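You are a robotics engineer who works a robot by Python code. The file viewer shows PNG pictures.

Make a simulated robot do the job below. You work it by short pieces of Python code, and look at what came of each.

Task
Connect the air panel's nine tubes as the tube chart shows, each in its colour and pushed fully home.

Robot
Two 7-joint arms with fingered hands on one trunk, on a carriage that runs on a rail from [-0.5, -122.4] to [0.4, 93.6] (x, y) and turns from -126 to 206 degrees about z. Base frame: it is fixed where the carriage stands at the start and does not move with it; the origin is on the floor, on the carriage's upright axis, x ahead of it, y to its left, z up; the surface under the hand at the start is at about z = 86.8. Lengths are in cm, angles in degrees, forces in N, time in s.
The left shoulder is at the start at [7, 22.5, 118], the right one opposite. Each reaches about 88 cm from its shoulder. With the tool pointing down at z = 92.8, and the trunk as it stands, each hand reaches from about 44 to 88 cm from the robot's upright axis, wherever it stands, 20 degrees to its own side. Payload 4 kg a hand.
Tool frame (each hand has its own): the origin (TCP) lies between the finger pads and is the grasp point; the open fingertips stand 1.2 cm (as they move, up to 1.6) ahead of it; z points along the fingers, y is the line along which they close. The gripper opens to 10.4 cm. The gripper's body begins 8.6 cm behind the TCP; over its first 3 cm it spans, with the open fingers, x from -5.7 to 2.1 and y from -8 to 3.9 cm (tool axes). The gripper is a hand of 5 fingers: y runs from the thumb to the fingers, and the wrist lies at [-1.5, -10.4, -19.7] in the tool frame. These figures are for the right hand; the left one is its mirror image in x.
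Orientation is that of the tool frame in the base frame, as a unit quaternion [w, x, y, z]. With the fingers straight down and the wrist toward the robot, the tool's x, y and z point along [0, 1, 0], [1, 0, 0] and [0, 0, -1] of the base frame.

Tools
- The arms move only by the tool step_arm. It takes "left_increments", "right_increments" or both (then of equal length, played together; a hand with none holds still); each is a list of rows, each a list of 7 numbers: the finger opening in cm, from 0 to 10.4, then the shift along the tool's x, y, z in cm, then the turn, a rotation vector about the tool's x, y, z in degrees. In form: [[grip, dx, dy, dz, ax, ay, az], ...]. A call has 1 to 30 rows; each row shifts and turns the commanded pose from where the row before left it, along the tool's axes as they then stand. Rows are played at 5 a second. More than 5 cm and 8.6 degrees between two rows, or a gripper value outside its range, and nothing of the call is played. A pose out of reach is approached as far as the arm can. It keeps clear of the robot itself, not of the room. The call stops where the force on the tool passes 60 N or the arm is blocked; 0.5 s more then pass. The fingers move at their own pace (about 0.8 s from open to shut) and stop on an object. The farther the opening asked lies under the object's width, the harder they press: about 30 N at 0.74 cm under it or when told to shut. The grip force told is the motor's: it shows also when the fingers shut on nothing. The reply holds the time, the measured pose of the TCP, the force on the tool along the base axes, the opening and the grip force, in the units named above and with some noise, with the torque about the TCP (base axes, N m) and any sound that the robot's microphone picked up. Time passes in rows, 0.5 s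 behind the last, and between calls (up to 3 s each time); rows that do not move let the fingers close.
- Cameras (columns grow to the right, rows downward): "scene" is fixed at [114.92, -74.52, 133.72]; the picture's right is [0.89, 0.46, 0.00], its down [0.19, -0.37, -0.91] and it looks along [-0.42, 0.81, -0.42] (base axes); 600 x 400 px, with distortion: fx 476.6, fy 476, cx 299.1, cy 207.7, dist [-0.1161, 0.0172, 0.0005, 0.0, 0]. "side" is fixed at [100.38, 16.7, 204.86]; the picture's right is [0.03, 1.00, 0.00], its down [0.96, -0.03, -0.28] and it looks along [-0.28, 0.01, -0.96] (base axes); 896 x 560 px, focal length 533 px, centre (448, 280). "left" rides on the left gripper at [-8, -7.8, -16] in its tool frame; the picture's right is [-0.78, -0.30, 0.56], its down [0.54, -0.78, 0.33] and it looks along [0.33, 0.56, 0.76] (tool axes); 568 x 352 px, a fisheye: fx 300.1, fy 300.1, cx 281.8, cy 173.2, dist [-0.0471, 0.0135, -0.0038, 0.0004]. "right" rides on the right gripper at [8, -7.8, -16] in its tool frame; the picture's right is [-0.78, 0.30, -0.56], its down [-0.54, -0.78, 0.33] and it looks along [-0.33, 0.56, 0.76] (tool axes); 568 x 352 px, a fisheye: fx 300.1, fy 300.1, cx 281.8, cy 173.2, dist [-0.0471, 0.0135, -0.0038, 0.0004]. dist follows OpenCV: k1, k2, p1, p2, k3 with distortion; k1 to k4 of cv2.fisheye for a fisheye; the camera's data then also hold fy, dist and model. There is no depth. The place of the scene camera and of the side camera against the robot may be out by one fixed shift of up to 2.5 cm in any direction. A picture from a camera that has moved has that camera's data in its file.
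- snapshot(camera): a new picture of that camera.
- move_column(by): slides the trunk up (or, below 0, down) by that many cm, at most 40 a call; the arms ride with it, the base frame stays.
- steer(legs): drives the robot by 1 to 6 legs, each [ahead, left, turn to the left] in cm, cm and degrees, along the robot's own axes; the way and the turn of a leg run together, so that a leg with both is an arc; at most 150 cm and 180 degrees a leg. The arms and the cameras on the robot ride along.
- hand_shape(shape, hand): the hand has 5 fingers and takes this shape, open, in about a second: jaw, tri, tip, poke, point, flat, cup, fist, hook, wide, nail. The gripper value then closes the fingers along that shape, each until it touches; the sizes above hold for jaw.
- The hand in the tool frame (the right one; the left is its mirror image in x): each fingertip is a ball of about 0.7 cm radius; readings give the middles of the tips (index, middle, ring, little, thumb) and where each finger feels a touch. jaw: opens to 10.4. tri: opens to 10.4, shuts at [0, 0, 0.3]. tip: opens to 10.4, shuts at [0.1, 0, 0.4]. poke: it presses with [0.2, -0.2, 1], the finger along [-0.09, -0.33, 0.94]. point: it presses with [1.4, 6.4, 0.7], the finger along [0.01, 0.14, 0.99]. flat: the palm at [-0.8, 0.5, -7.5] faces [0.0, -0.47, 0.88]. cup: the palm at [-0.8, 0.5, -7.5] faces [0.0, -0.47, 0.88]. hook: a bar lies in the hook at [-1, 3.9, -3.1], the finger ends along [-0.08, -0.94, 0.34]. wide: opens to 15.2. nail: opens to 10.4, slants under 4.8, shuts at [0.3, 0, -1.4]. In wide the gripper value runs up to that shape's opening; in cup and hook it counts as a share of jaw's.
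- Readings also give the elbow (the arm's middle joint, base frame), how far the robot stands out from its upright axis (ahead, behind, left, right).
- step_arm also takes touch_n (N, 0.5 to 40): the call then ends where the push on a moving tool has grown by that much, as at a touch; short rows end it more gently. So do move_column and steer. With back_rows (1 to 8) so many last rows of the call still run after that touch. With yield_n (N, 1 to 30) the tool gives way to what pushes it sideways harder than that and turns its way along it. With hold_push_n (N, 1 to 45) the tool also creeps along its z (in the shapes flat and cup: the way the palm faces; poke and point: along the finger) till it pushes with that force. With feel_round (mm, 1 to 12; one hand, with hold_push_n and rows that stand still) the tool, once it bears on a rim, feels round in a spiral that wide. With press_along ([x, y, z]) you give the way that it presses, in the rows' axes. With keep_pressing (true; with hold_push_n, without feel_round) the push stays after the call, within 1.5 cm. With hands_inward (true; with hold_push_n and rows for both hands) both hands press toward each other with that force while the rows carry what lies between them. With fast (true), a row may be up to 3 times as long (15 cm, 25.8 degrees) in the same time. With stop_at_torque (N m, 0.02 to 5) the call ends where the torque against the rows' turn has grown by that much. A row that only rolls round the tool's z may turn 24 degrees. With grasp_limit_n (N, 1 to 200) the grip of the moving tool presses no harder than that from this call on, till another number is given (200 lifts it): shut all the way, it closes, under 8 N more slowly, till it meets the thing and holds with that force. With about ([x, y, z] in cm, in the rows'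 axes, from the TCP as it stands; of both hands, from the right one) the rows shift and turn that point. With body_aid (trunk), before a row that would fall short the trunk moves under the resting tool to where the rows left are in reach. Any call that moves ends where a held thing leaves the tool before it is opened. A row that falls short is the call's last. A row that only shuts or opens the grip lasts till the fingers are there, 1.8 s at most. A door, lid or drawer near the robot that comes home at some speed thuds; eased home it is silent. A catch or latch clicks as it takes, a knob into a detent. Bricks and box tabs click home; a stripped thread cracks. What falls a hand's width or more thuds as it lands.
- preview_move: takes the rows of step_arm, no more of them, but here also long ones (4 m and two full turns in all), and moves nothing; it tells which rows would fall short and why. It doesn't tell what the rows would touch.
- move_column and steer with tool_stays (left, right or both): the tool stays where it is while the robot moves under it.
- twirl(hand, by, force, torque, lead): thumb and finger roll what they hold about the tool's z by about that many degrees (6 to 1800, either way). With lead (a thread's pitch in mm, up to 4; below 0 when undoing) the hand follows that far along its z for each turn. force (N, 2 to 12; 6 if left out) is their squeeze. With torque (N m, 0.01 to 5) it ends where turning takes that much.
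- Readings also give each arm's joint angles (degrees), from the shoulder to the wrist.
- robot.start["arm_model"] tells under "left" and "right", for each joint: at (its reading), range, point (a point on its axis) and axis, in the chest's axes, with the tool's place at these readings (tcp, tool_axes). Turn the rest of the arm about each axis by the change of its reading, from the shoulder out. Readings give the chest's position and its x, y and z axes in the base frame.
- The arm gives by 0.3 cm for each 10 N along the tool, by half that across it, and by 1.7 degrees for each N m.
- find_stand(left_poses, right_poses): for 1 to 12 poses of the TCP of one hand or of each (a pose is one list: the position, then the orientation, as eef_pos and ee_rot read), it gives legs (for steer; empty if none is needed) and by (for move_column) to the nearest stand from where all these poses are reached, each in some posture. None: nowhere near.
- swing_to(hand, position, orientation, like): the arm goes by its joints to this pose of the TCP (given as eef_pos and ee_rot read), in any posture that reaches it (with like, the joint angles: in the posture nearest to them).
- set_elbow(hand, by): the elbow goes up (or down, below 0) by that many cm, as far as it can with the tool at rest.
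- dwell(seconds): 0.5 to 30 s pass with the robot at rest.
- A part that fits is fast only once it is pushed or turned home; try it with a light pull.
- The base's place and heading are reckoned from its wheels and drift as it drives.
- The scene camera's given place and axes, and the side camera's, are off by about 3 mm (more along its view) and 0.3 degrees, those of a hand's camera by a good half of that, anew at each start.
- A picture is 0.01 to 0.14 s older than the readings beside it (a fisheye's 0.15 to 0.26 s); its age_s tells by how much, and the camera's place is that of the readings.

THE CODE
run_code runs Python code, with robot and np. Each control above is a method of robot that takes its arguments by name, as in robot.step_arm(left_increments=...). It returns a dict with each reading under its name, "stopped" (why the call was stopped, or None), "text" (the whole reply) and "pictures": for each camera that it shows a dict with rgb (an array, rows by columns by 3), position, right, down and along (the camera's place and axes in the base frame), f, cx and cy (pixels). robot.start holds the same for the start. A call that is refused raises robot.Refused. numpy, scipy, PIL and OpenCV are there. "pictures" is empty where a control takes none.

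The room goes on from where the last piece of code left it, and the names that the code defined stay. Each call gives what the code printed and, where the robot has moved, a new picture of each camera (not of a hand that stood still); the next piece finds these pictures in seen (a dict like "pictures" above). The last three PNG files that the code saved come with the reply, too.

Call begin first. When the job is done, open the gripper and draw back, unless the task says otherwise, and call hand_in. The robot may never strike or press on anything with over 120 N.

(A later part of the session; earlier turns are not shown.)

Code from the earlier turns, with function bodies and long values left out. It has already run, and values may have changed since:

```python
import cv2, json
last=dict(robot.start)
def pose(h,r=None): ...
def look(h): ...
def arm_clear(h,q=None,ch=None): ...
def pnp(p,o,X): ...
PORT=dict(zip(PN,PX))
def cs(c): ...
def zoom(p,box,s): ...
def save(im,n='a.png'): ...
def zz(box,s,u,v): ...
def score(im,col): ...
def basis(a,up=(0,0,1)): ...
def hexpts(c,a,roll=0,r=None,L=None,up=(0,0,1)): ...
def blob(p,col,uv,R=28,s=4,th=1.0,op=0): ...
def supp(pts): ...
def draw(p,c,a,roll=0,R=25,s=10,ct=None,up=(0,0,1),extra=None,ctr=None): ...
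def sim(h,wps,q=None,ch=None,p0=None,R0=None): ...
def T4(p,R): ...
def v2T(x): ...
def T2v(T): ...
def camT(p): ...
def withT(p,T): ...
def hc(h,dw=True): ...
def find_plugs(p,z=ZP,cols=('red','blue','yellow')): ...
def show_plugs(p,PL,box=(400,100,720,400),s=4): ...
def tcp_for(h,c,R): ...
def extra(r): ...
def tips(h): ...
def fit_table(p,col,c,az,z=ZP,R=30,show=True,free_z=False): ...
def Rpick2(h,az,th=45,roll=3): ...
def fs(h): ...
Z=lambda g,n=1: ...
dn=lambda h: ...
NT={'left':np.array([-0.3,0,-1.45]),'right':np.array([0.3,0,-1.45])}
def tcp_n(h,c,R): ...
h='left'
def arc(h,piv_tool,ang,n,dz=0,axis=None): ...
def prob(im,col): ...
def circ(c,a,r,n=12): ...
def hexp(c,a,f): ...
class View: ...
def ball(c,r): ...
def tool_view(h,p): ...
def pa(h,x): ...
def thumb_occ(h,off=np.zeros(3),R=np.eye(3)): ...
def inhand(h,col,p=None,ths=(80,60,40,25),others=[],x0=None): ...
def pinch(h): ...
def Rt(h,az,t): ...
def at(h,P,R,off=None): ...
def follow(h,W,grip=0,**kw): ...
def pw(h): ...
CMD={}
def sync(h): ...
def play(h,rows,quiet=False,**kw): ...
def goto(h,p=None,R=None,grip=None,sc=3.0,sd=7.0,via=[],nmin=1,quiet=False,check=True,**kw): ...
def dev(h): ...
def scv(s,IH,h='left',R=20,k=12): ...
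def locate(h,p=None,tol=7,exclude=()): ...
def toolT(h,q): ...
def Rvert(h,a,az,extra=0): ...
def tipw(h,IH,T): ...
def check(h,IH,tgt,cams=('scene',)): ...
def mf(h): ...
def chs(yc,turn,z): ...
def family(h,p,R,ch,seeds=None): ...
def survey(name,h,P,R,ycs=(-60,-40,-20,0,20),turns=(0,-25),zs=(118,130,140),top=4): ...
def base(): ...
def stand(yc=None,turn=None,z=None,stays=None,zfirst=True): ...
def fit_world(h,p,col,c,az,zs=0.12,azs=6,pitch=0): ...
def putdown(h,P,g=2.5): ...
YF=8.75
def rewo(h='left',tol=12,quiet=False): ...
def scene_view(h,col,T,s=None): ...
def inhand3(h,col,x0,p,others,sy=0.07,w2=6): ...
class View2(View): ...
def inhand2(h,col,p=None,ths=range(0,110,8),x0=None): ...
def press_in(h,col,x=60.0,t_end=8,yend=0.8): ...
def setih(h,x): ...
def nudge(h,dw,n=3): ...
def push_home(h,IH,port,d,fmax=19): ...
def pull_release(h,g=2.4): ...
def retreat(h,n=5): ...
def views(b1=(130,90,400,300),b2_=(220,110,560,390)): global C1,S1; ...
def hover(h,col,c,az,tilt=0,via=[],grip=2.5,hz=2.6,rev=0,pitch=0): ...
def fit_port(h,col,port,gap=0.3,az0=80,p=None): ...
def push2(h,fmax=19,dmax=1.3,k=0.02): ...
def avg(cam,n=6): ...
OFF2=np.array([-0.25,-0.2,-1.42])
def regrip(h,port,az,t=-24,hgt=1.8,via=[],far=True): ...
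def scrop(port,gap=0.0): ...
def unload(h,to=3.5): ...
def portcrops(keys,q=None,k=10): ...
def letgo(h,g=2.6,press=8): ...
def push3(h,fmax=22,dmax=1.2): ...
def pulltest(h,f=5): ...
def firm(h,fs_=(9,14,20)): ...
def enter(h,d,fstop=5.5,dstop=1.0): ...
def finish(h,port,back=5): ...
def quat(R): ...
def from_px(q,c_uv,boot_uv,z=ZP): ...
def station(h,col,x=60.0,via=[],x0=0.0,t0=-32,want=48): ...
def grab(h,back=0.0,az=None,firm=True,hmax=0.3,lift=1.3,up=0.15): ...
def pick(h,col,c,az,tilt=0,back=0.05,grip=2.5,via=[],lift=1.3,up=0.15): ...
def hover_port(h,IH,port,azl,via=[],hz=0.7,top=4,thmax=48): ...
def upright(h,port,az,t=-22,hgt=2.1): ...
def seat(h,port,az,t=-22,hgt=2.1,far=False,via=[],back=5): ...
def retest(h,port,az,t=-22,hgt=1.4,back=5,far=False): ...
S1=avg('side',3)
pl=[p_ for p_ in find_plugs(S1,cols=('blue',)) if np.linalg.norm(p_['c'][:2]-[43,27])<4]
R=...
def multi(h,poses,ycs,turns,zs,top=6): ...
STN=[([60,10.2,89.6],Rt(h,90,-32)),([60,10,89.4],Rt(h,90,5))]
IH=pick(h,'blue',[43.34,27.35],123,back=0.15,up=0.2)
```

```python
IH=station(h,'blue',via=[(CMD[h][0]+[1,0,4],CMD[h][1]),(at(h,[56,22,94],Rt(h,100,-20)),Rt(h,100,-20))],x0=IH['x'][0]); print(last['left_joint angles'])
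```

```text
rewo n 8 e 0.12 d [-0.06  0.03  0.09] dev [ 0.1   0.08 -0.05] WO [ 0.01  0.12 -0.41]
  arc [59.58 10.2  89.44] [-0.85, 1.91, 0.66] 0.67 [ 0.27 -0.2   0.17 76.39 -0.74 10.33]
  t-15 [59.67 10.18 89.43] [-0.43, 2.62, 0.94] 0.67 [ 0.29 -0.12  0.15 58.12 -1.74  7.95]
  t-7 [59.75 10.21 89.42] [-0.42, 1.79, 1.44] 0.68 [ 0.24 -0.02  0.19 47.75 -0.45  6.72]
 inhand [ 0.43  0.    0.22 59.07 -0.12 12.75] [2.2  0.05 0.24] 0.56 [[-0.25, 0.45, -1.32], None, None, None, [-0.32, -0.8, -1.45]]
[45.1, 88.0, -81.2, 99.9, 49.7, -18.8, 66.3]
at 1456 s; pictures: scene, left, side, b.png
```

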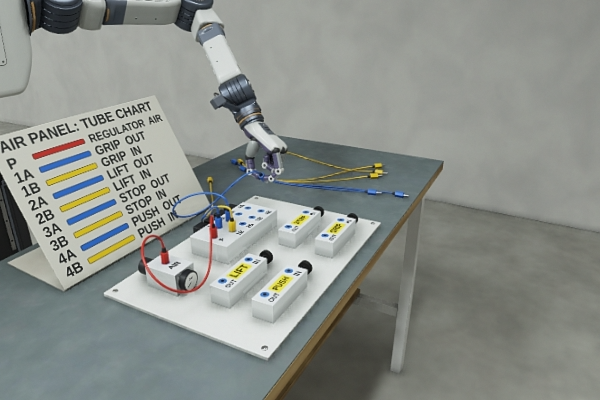

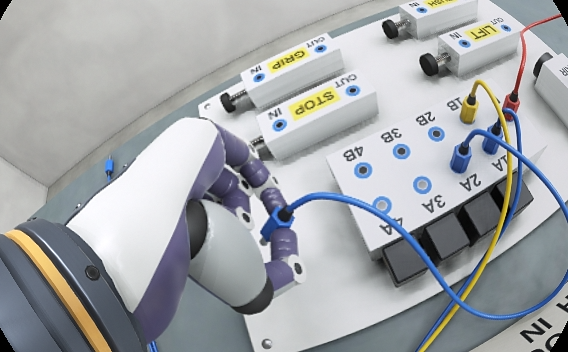

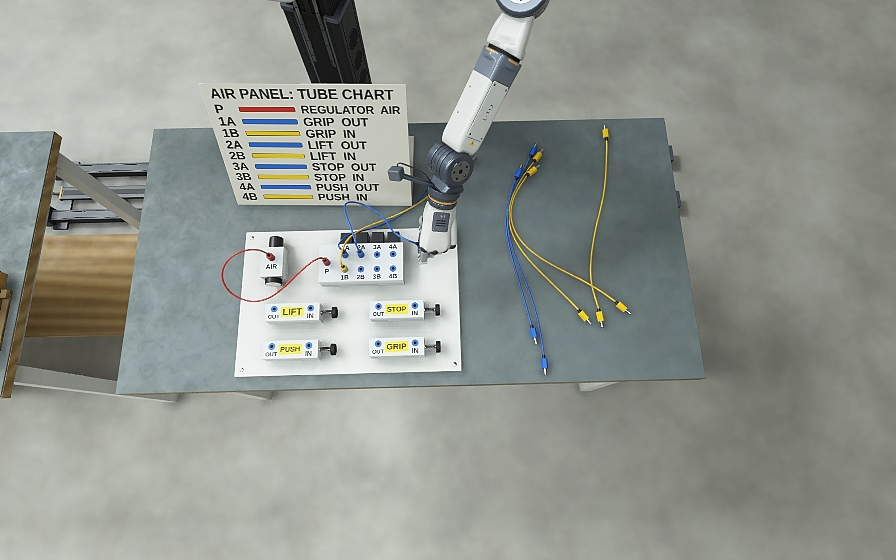

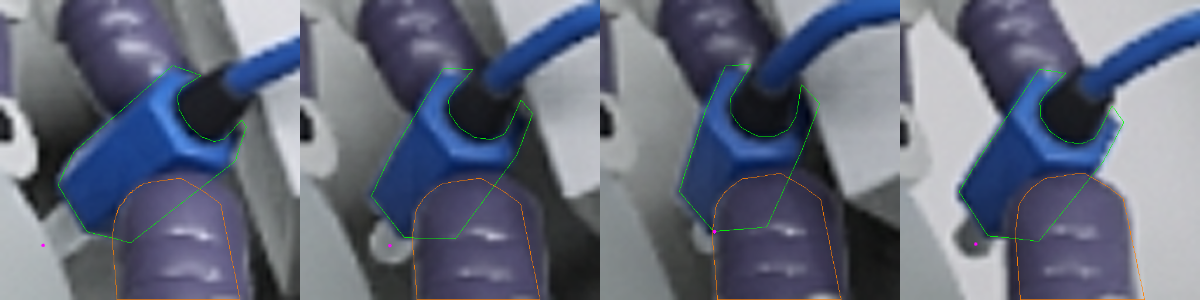

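```python
def station(h,col,x=60.0,via=[],x0=0.0,t0=-32,want=44,skip=False):
    R1=Rt(h,90,t0); off=NT[h]; s=1.72-x0; ims=[]
    def P_(phi): f=np.radians(phi); return np.array([x,YF+s*np.sin(f)+0.35*np.cos(f),90.36-(s*np.cos(f)-0.35*np.sin(f))])
    def stage(nm,fit=True):
        if fit: I=inhand2(h,col,ths=range(28,108,8)); im=I['img']; xx=I['x']
        else: im=zoom(look(h),(250,190,314,254),5); xx=None; I=None
        F=last[h+'_mean force']; print(' ',nm,pw(h),F,last[h+'_grip_width'],xx); ims.append(cv2.resize(im,(300,300)))
        if last[h+'_grip_width']<0.3: save(np.hstack(ims)); raise RuntimeError('plug is slipping')
        return I
    goto(h,at(h,[x,YF+3,93.5],R1,off),R1,via=via,sc=2,sd=6)
    goto(h,at(h,P_(66)+[0,0.5,0.9],R1,off),R1,sc=1); rewo(h); play(h,Z(0,2),grasp_limit_n=6,quiet=True)
    W=[(at(h,P_(f),R1,off),R1) for f in(66,56,46)]
    r=goto(h,*W[-1],via=W[:-1],sc=0.2,touch_n=5,quiet=True); I=stage('arc')
    for ph,t in((42,-15),(40,-7),(37,2),(34,12)):
        if (I['x'][3]<want and I['x'][1]>-0.15) or I['x'][1]>0.2: break
        Rm=Rt(h,90,t); goto(h,at(h,P_(ph),Rm,off),Rm,sc=0.2,sd=3,touch_n=5,quiet=True)
        if t>10: stage('lean',False)
        else: I=stage('t%d'%t)
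    goto(h,CMD[h][0]+[0,0.12,0.05],sc=0.5); play(h,Z(0,3),grasp_limit_n=10,quiet=True); play(h,Z(0,3),grasp_limit_n=15,quiet=True)
    goto(h,CMD[h][0]+[0,0.8,0.4],sc=0.5); play(h,Z(0,2),grasp_limit_n=19,quiet=True)
    R3=Rt(h,90,-25); goto(h,at(h,[x+1,YF+4.5,95.5],R3),R3,via=[(CMD[h][0]+[0,1.5,2],CMD[h][1])],sc=1.5,sd=5)
    IH=inhand2(h,col,ths=range(8,70,6)); print(' inhand',IH['x'],IH['tip'],last[h+'_grip_width'],last.get(h+'_touch')); ims.append(cv2.resize(IH['img'],(300,300)))
    save(np.hstack(ims),'b.png'); return IH
IH=station(h,'blue',x0=0.3,t0=-24)
```

```text
rewo n 9 e 0.08 d [-0.07  0.08  0.04] dev [-0.13 -0.09  0.03] WO [-0.06  0.2  -0.37]
  arc [59.82 10.07 89.29] [0.17, 0.5, -0.14] 0.71 [ 0.2   0.02  0.17 57.68 -1.96  4.06]
  t-15 [59.79 10.05 89.42] [-0.01, 0.92, 0.21] 0.72 [ 0.14 -0.    0.14 54.69  0.59  7.53]
  t-7 [59.65 10.08 89.41] [-0.07, 2.65, 0.87] 0.73 [ 0.11  0.05  0.17 48.2   1.75  1.58]
  t2 [59.73 10.22 89.39] [0.13, 3.04, 1.74] 0.8 [-0.04  0.16  0.15 39.55  2.52 -0.3 ]
 inhand [ 0.38  0.03  0.24 42.3   1.18  0.45] [1.62 0.02 0.74] 0.54 [[-0.17, 0.38, -1.13], None, None, None, [-0.1, -0.93, -1.04]]
at 1473 s; pictures: scene, left, side, b.png
```

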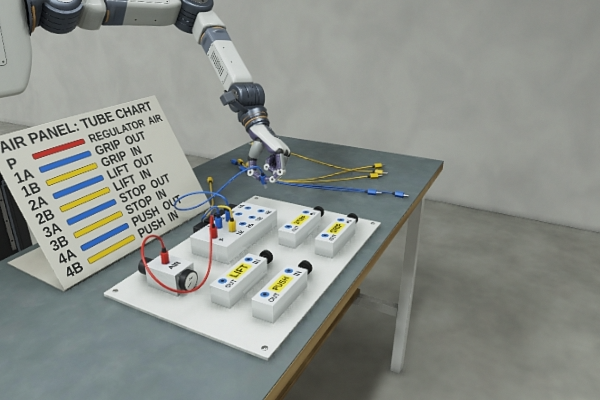

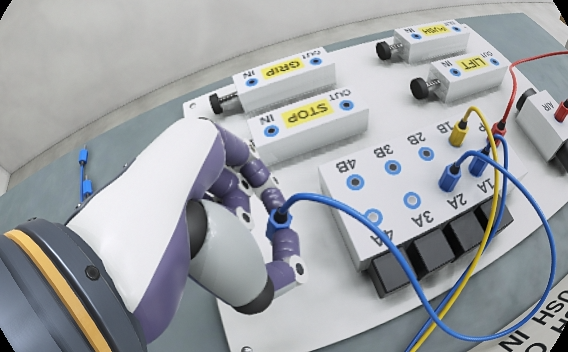

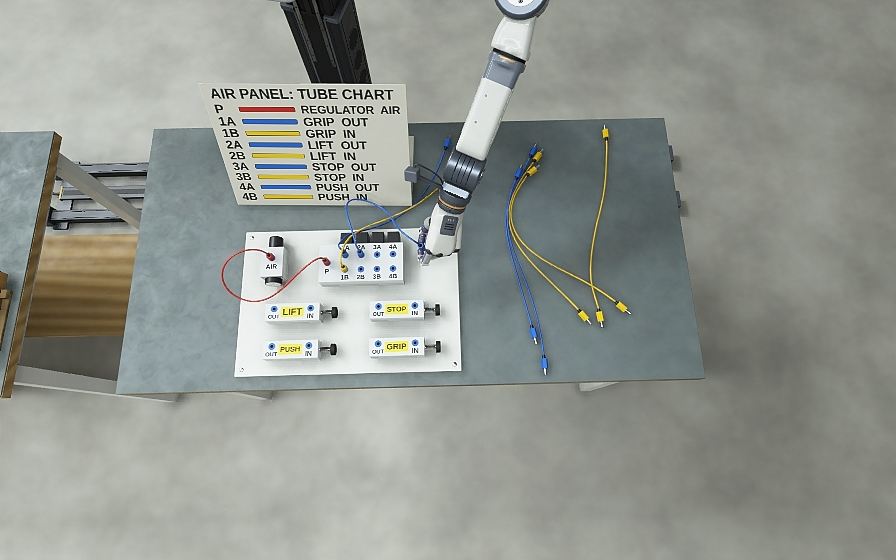

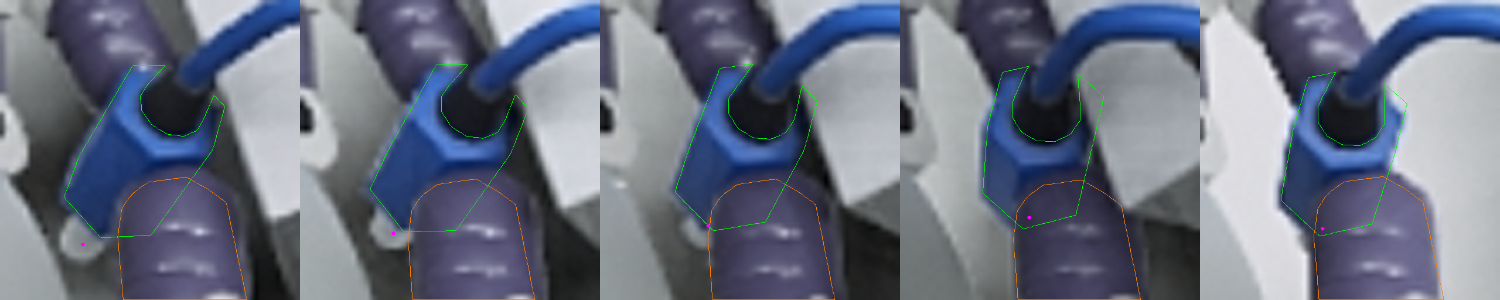

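```python
R=Rt(h,90,-35); R2=Rt(h,62,-42)
W=[(at(h,[62,10,106],R),R),(at(h,[63,-5,110],R),R),(at(h,[69,-16,106],R2),R2),(at(h,[73.5,-19,99],R2),R2)]
print(sim(h,W)); goto(h,*W[-1],via=W[:-1],sc=1.5,sd=4); rewo(h)
IH=inhand2(h,'blue',x0=IH['x']); print(IH['x'],last[h+'_grip_width']); save(np.hstack([IH['img'],scv(avg('scene',3),IH,R=16,k=16)]))
```

```text
{'err': 0.001, 'lim': 31, 'chart': 3.8, 'table': 18.9, 'q': array([ 53.,  37., -56.,  53., 108., -45.,  -7.])}
rewo: only 1
[ 0.43  0.06  0.26 41.56  1.18 -4.46] 0.53
at 1482 s; pictures: scene, left, side, a.png
```

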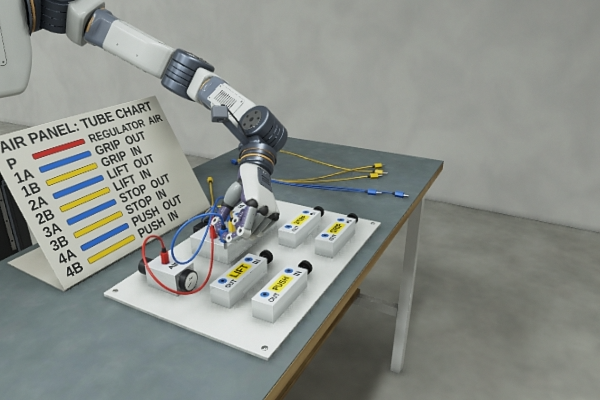

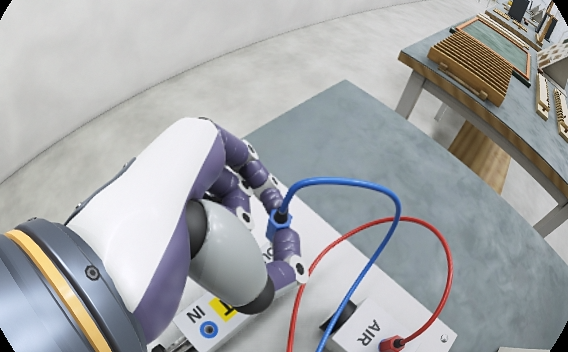

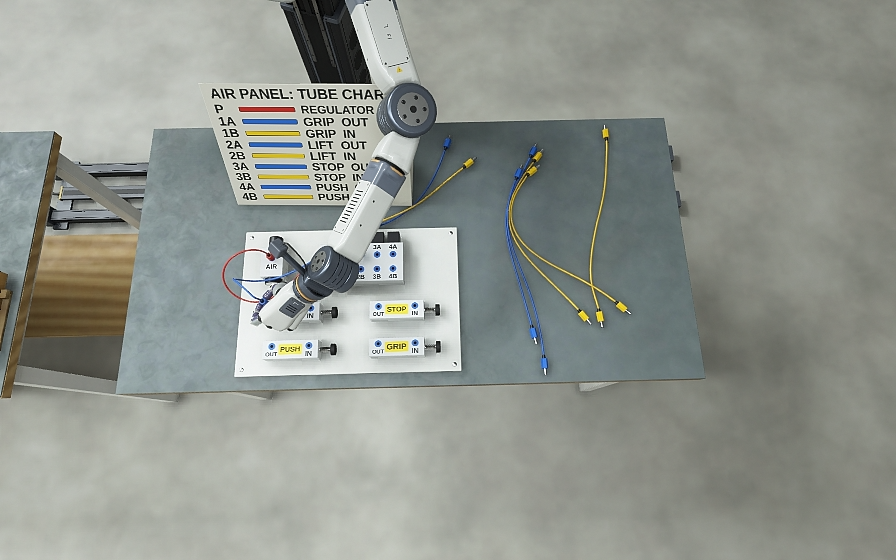

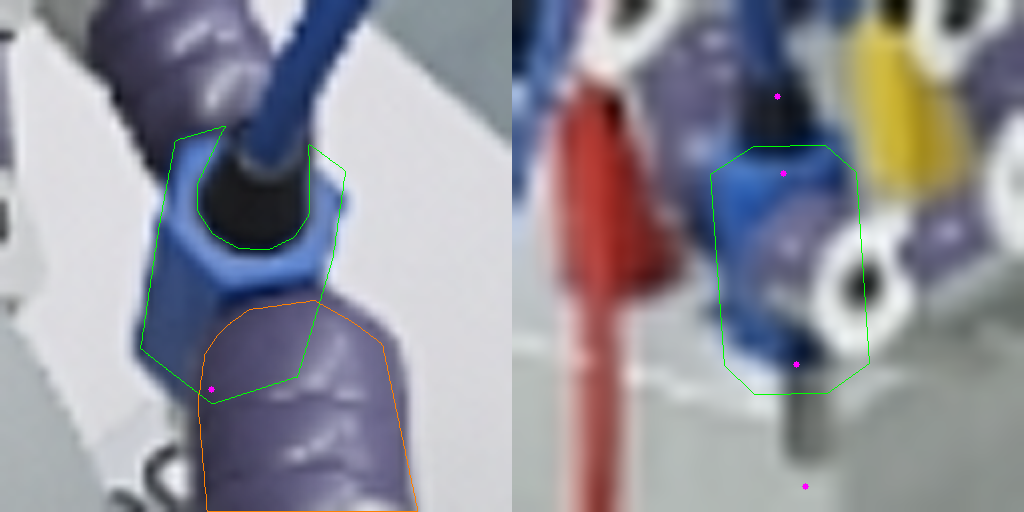

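```python
IH=setih(h,[0.25,0.07,0.2,42,0.5,0])
d,im=hover_port(h,IH,'LO',62,top=3); save(im)
```

```text
 hand tilt 42.0
{'err': 0.0, 'lim': 37, 'chart': 1.6, 'table': 11.4, 'q': array([ 50.,  29., -53.,  39., 112., -45., -21.])}
 n 1 d [0.08 0.05 1.27]
 n 1 d [-0.03  0.    0.8 ] [-0.4, 0.5, -0.6] 0.5
at 1485 s; pictures: scene, left, side, a.png
```

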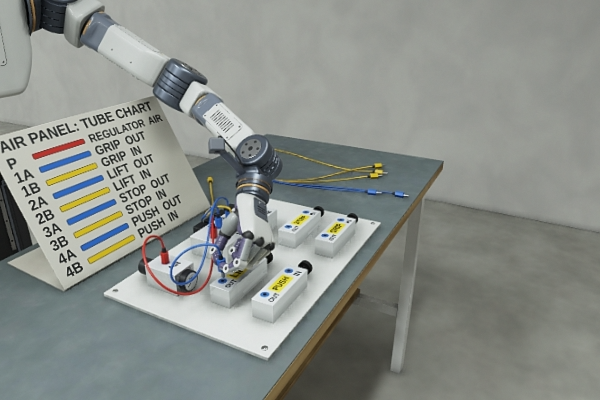

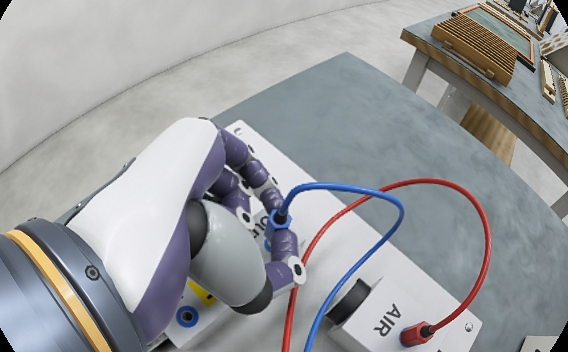

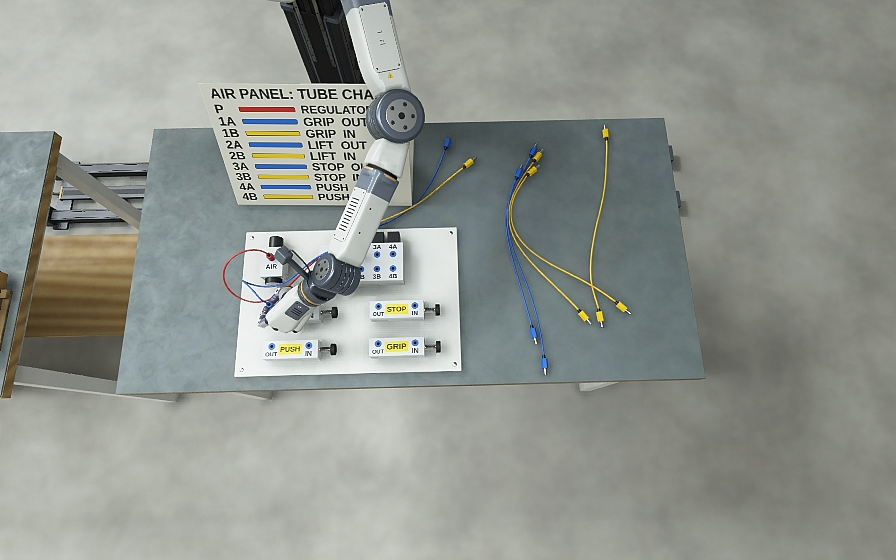

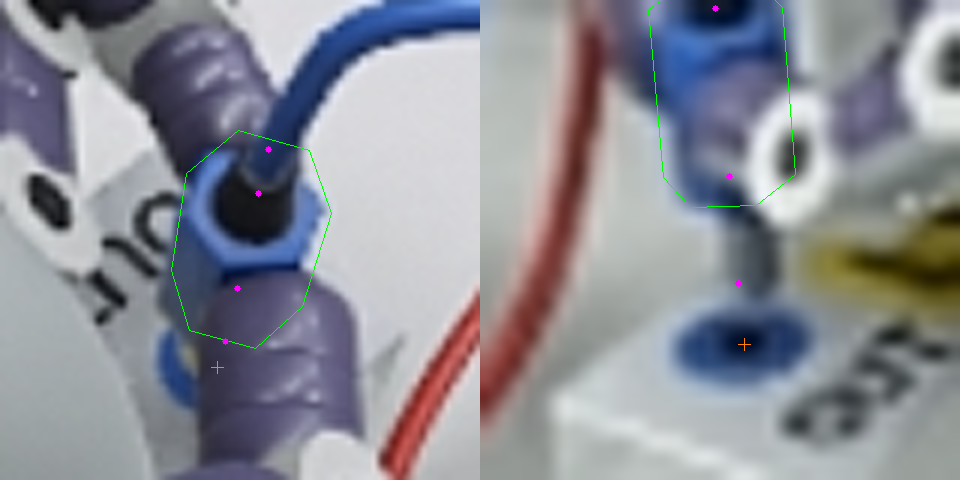

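```python
def recheck(h,col,IH,port,hz=0.6):
    I=inhand2(h,col,x0=IH['x']); print(' ih',I['x']); d,n,_=check(h,I,PORT[port],cams=()); print(' d',d,n)
    goto(h,CMD[h][0]-d+[0,0,hz],sc=0.3); d,n,im=check(h,I,PORT[port]); print(' d',d,n); return I,d,im
IH,d,im=recheck(h,'blue',IH,'LO'); save(im); print(arm_clear(h),last['left_elbow'])
```

```text
ih [ 0.38 -0.04  0.22 38.85  4.07  1.  ]
 d [ 0.09 -0.23  0.75] 1
 d [ 0.01 -0.03  0.58] 1
(2.2, 13.4) [42.12, 9.67, 115.82]
at 1487 s; pictures: scene, side, a.png
```

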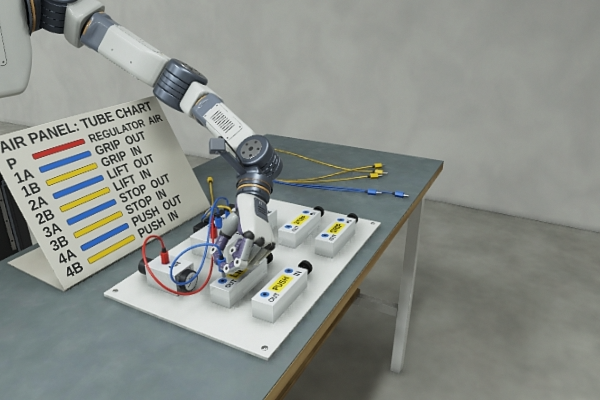

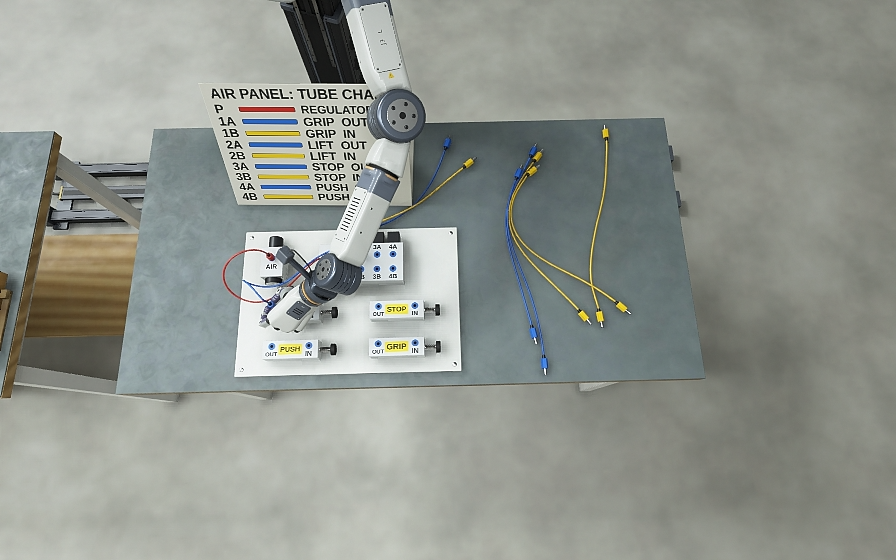

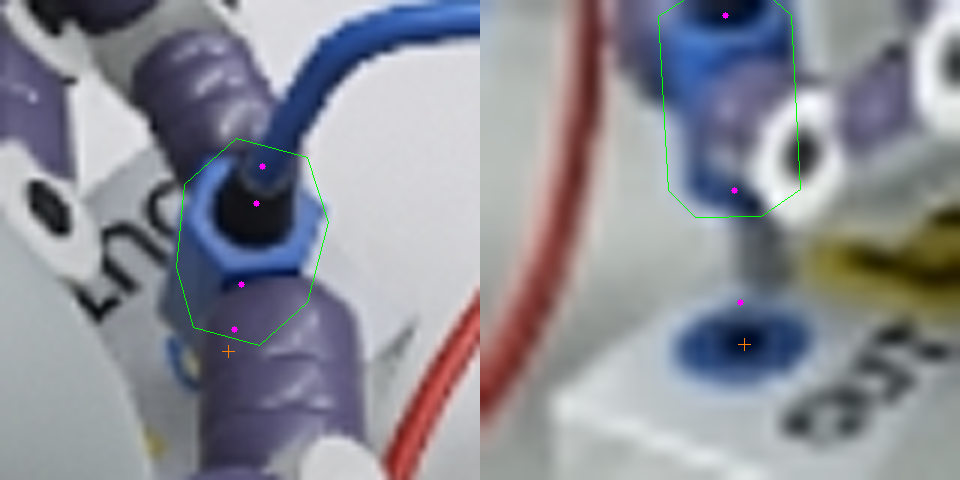

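```python
IH=setih(h,[0.35,0.08,0.18,45.5,0.5,0]); d,n,_=check(h,IH,PORT['LO'],cams=()); print(d)
goto(h,CMD[h][0]-d+[0,0,0.6],sc=0.3); d,n,im=check(h,IH,PORT['LO']); print(d)
q=hc(h); z=zoom(q,(255,215,295,255),12); z=np.clip(z.astype(float)*1.5,0,255).astype(np.uint8); save(np.hstack([im,z]))
```

```text
[0.03 0.48 0.62]
[0.06 0.08 0.64]
at 1490 s; pictures: scene, left, side, a.png
```

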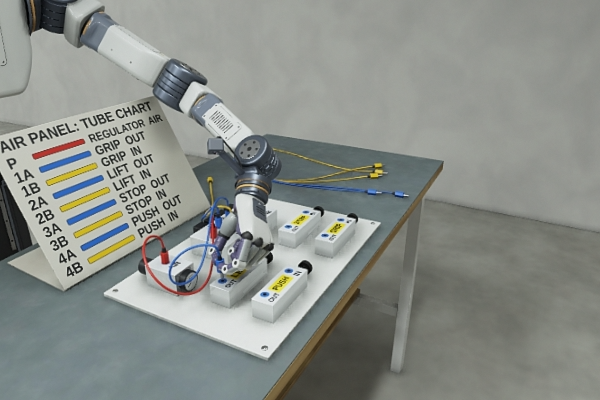

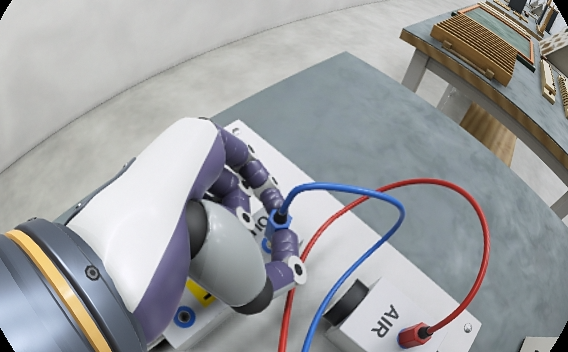

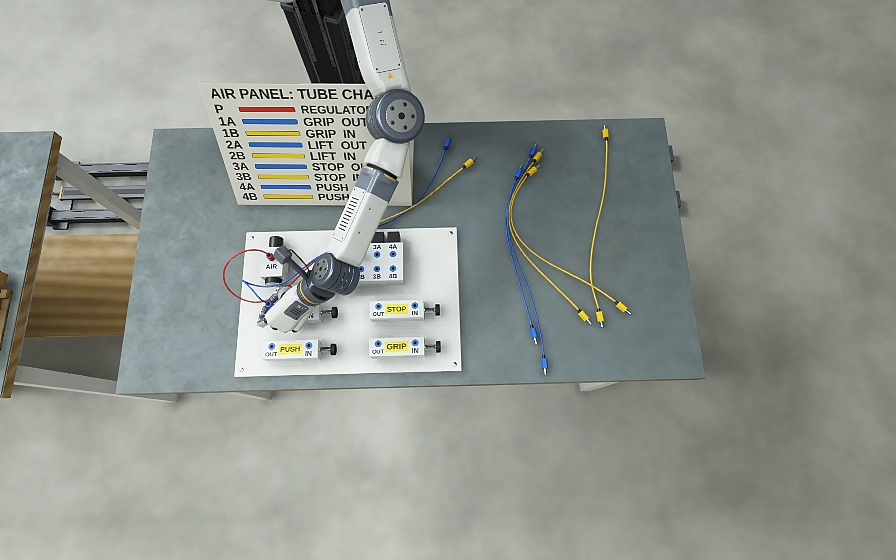

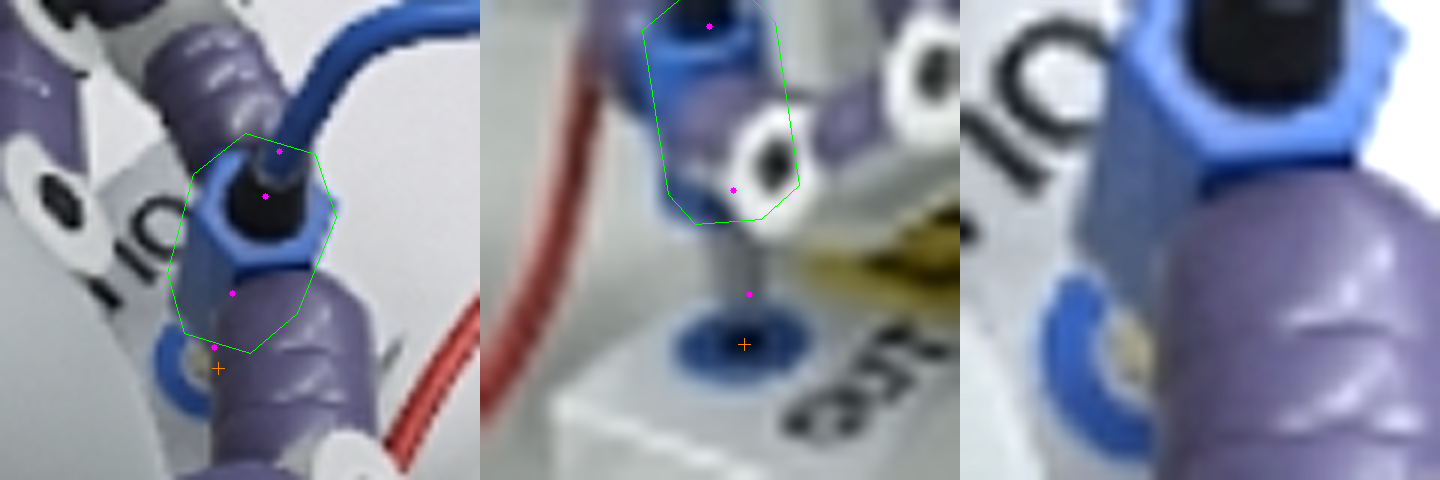

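```python
goto(h,CMD[h][0]+[0.08,-0.08,0],sc=0.3)
why=enter(h,d*[1,1,1]-[0,0,0.1],dstop=0.9,fstop=5.5); d2,n,im=check(h,IH,PORT['LO']); print(d2); save(im)
```

```text
enter -0.07:-0.0/0.3 0.05:0.5/0.7 0.24:1.6/1.9 0.32:2.6/1.1 0.36:3.6/0.8 0.48:5.8/0.3 in w 0.53 tq 0.04 moved [ 0.15 -0.12] [[-0.15, 0.42, -1.22], None, None, None, [-0.35, -0.9, -1.33]]
[ 0.21 -0.28 -0.46]
at 1498 s; pictures: scene, left, side, a.png
```

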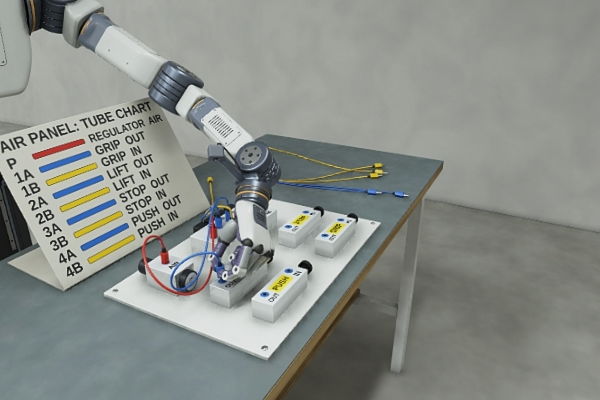

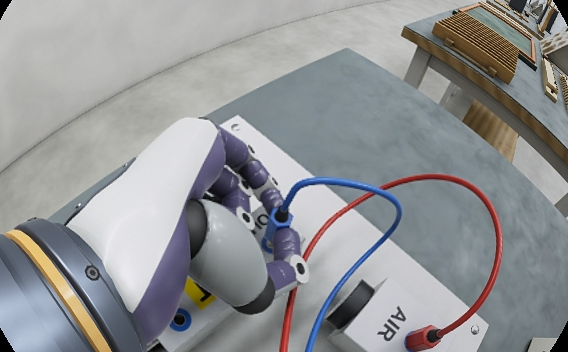

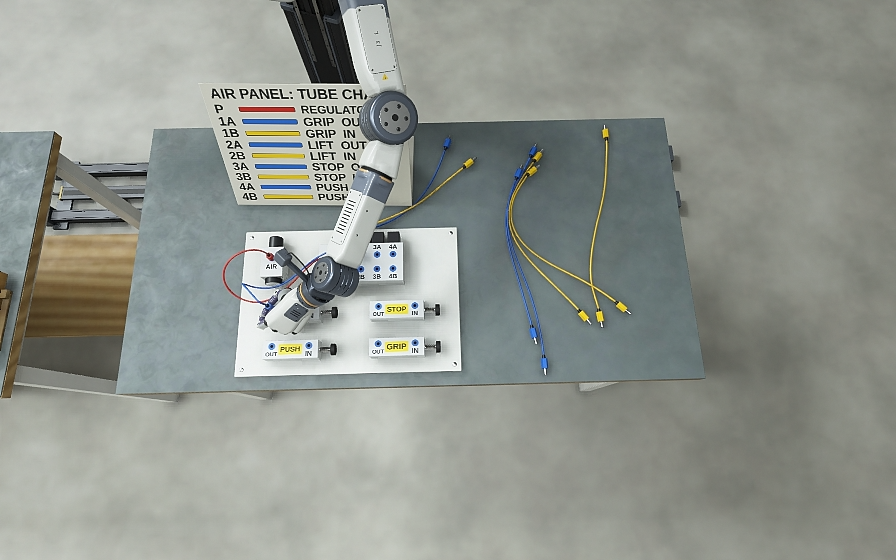

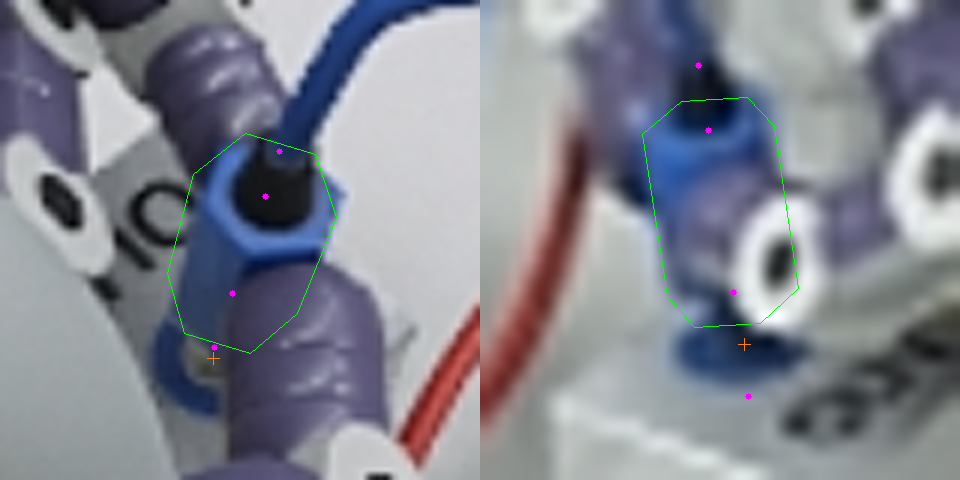

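```python
def straighten(h,v,dep0=0.4,dstop=0.85,fstop=8):
    z0=pose(h)[0][2]; v=np.r_[v[:2],0]; log=[]
    for k,dz in((0.45,0),(0.4,-0.08),(0.15,-0.12),(0,-0.12),(0,-0.12),(0,-0.12),(0,-0.12)):
        F,s_=nudge(h,k*v+[0,0,dz]); dep=dep0+z0-pose(h)[0][2]; log.append(f'{dep:.2f}:{np.round(F,1)}')
        if dep>dstop or F[2]>fstop: break
    print(' straighten',' '.join(log),last[h+'_grip_width'],[i for i,t_ in enumerate(last.get(h+'_touch') or []) if t_]); return dep
dep=straighten(h,[0.08,0.36]); d2,n,im=check(h,IH,PORT['LO']); print(d2,arm_clear(h)); save(im)
```

```text
straighten 0.43:[ 0.7 -1.4  4.8] 0.60:[ 1.  -2.6  2.3] 0.58:[-0.1 -2.2  3.4] 0.82:[-0.8 -2.2  4.8] 0.79:[-0.2 -1.9  6.3] 1.01:[-1.9 -2.1  7.7] 0.55 [0, 4]
[ 0.23  0.07 -1.07] (1.9, 12.0)
at 1504 s; pictures: scene, left, side, a.png
```

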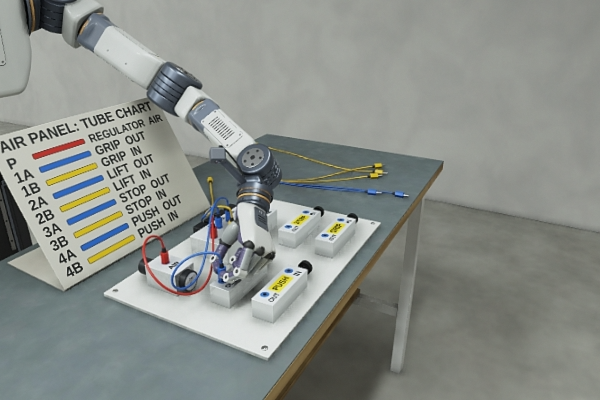

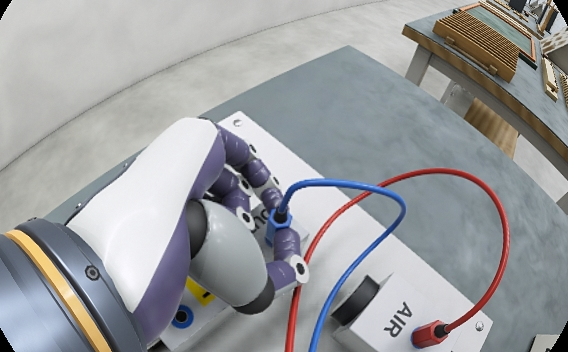

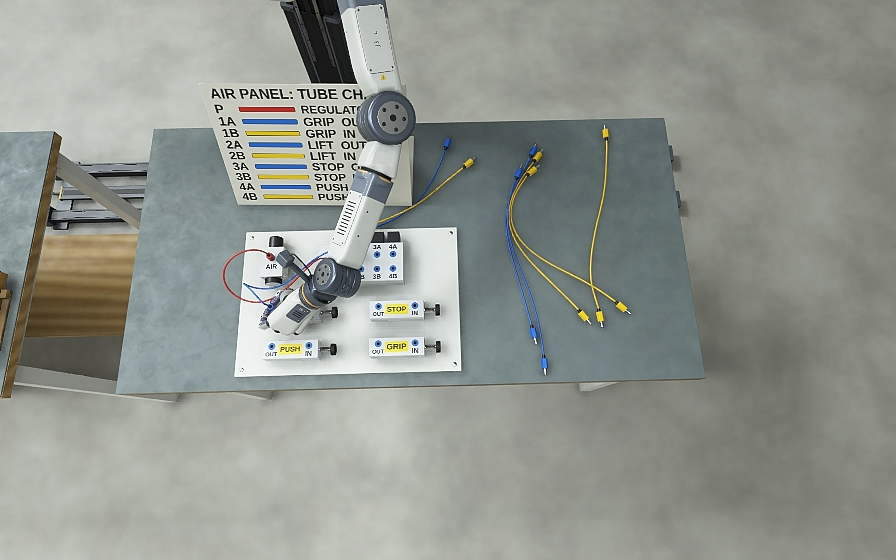

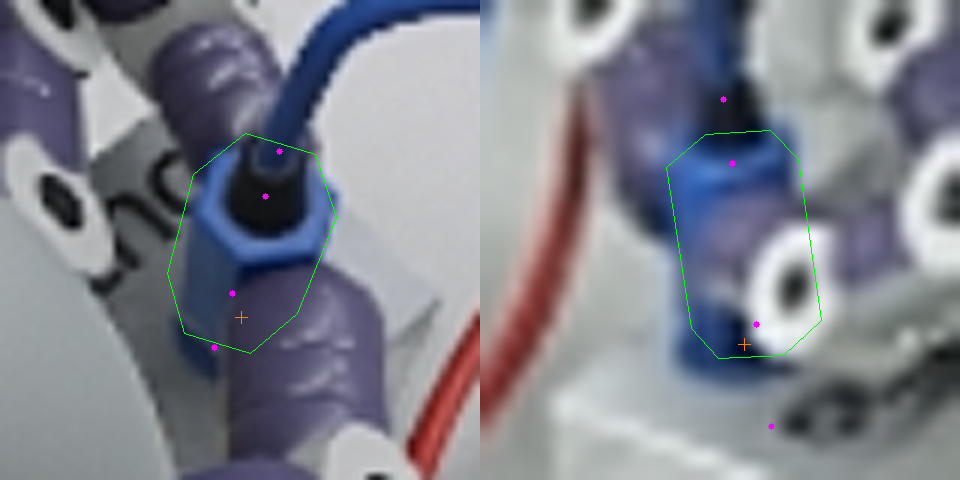

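```python
for t in(-22,-28):
    R=Rt(h,62,t); print(t,sim(h,[(at(h,PORT['LO']+[0,0,1.9],R,OFF2),R),(at(h,PORT['LO']+[0,0,0.2],R,OFF2),R)]))
ims=upright(h,'LO',62,t=-25,hgt=1.9); save(np.hstack(ims),'c.png')
fast=seat(h,'LO',62,t=-25,hgt=1.9)
```

```text
-22 {'err': 0.0, 'lim': 46, 'chart': 2.9, 'table': 14.0, 'q': array([ 55.,  34., -72.,  53.,  90., -32.,   3.])}
-28 {'err': 0.001, 'lim': 44, 'chart': 2.5, 'table': 13.1, 'q': array([ 53.,  32., -65.,  48.,  98., -35.,  -7.])}
 upright [ 0.05  0.26 -0.01] None
rewo: only 1
 shut [0.02 0.84 0.27] 0.68 [[-0.17, 0.41, -1.01], None, None, None, [-0.27, -0.84, -1.33]]
 firm ['9N w0.66 F[-0.3 -0.2  0.6]', '14N w0.66 F[-0.2  0.3  0.4]', '20N w0.61 F[-0.3 -0.4  1.1]'] [[0.02, 0.34, -0.77], None, None, None, [-0.06, -0.88, -1.07]]
  >> ['heard: snap']
 push 0.01:4/1 0.03:8/2 0.06:11/3 0.15:13/2 0.56:11/1* 0.58:14/1 0.60:17/2 0.60:19/1 0.64:23/3 force w 0.77
 pull 0.00:2.1 0.01:0.5 0.02:0.0 0.19:-1.2 0.24:-2.2 0.44:-3.1 0.58:-3.7 w 0.16
LO NOT FAST
at 1557 s; pictures: scene, left, side, c.png, b.png, a.png
```

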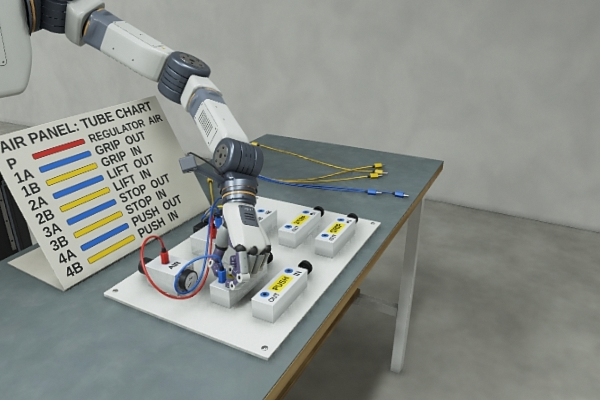

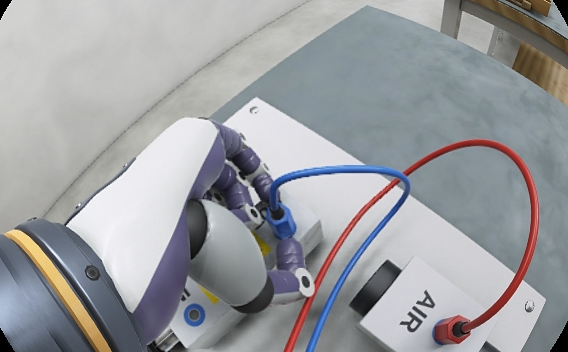

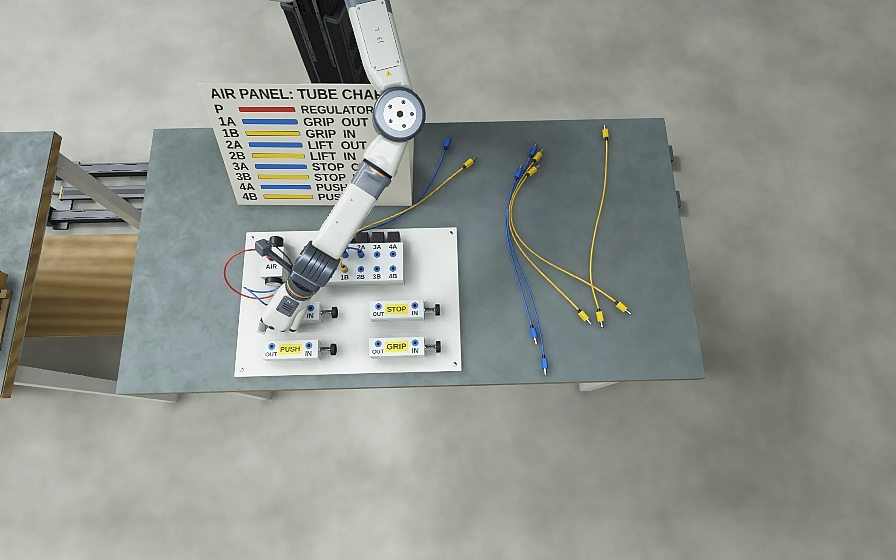

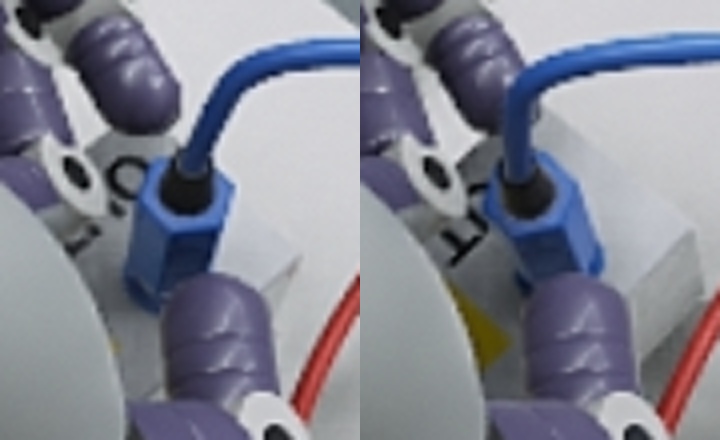

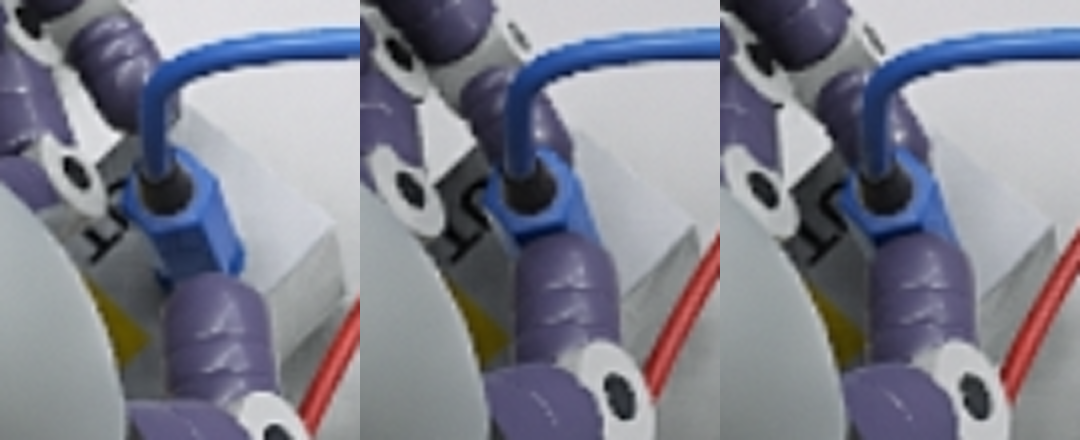

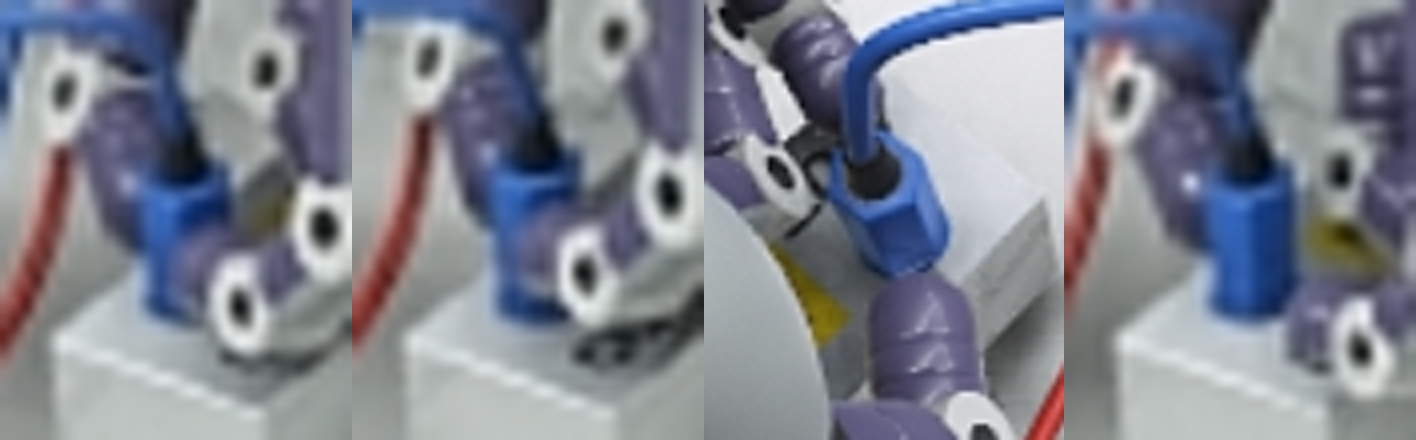

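```python
def finish(h,port,az,t=-22,back=5):
    play(h,Z(0,3),grasp_limit_n=25,quiet=True); why,sn=push3(h,dmax=1.4)
    if why!='force': save(np.hstack([scrop(port),zoom(look(h),(235,170,325,280),4)])); raise RuntimeError(why)
    unload(h); play(h,Z(2.6,3),quiet=True); sync(h)
    return retest(h,port,az,t,back=back)
def seat(h,port,az,t=-22,hgt=2.1,far=False,via=[],back=5):
    ok,ims=regrip(h,port,az,t,hgt,via,far); save(cv2.resize(np.hstack(ims),None,fx=.7,fy=.7),'b.png')
    if not ok: raise RuntimeError('no grip')
    if last[h+'_grip_width']>0.76: raise RuntimeError('on the corners')
    return finish(h,port,az,t,back)
fast=retest(h,'LO',62,t=-25)
if fast:
    goto(h,CMD[h][0]+[2,3,6],sc=1.2,touch_n=3); R=Rt(h,70,-15); goto(h,at(h,[68,22,104],R),R,via=[(at(h,[72,-2,106],R),R)],sc=2.5); views(b2_=(200,110,660,390))
```

```text
rewo: only 1
 shut [-1.05  1.81  1.11] 0.62 [[-0.18, 0.4, -0.94], None, None, None, [-0.17, -0.89, -1.27]]
 firm ['9N w0.54 F[-1.   3.1  1.6]', '14N w0.39 F[ 0.1 -0.7  2.6]', '20N w0.37 F[ 0.2 -1.   3.2]'] [[-0.06, 0.42, -0.81], None, None, None, [0.01, -0.99, -0.98]]
 pull 0.01:0.7 -0.03:-1.3 -0.01:-3.7 0.01:-5.0 w 0.25
LO FAST
 retreat [0.5, -1.0, -0.6] None
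at 1590 s; pictures: scene, left, side, a.png, b.png
```

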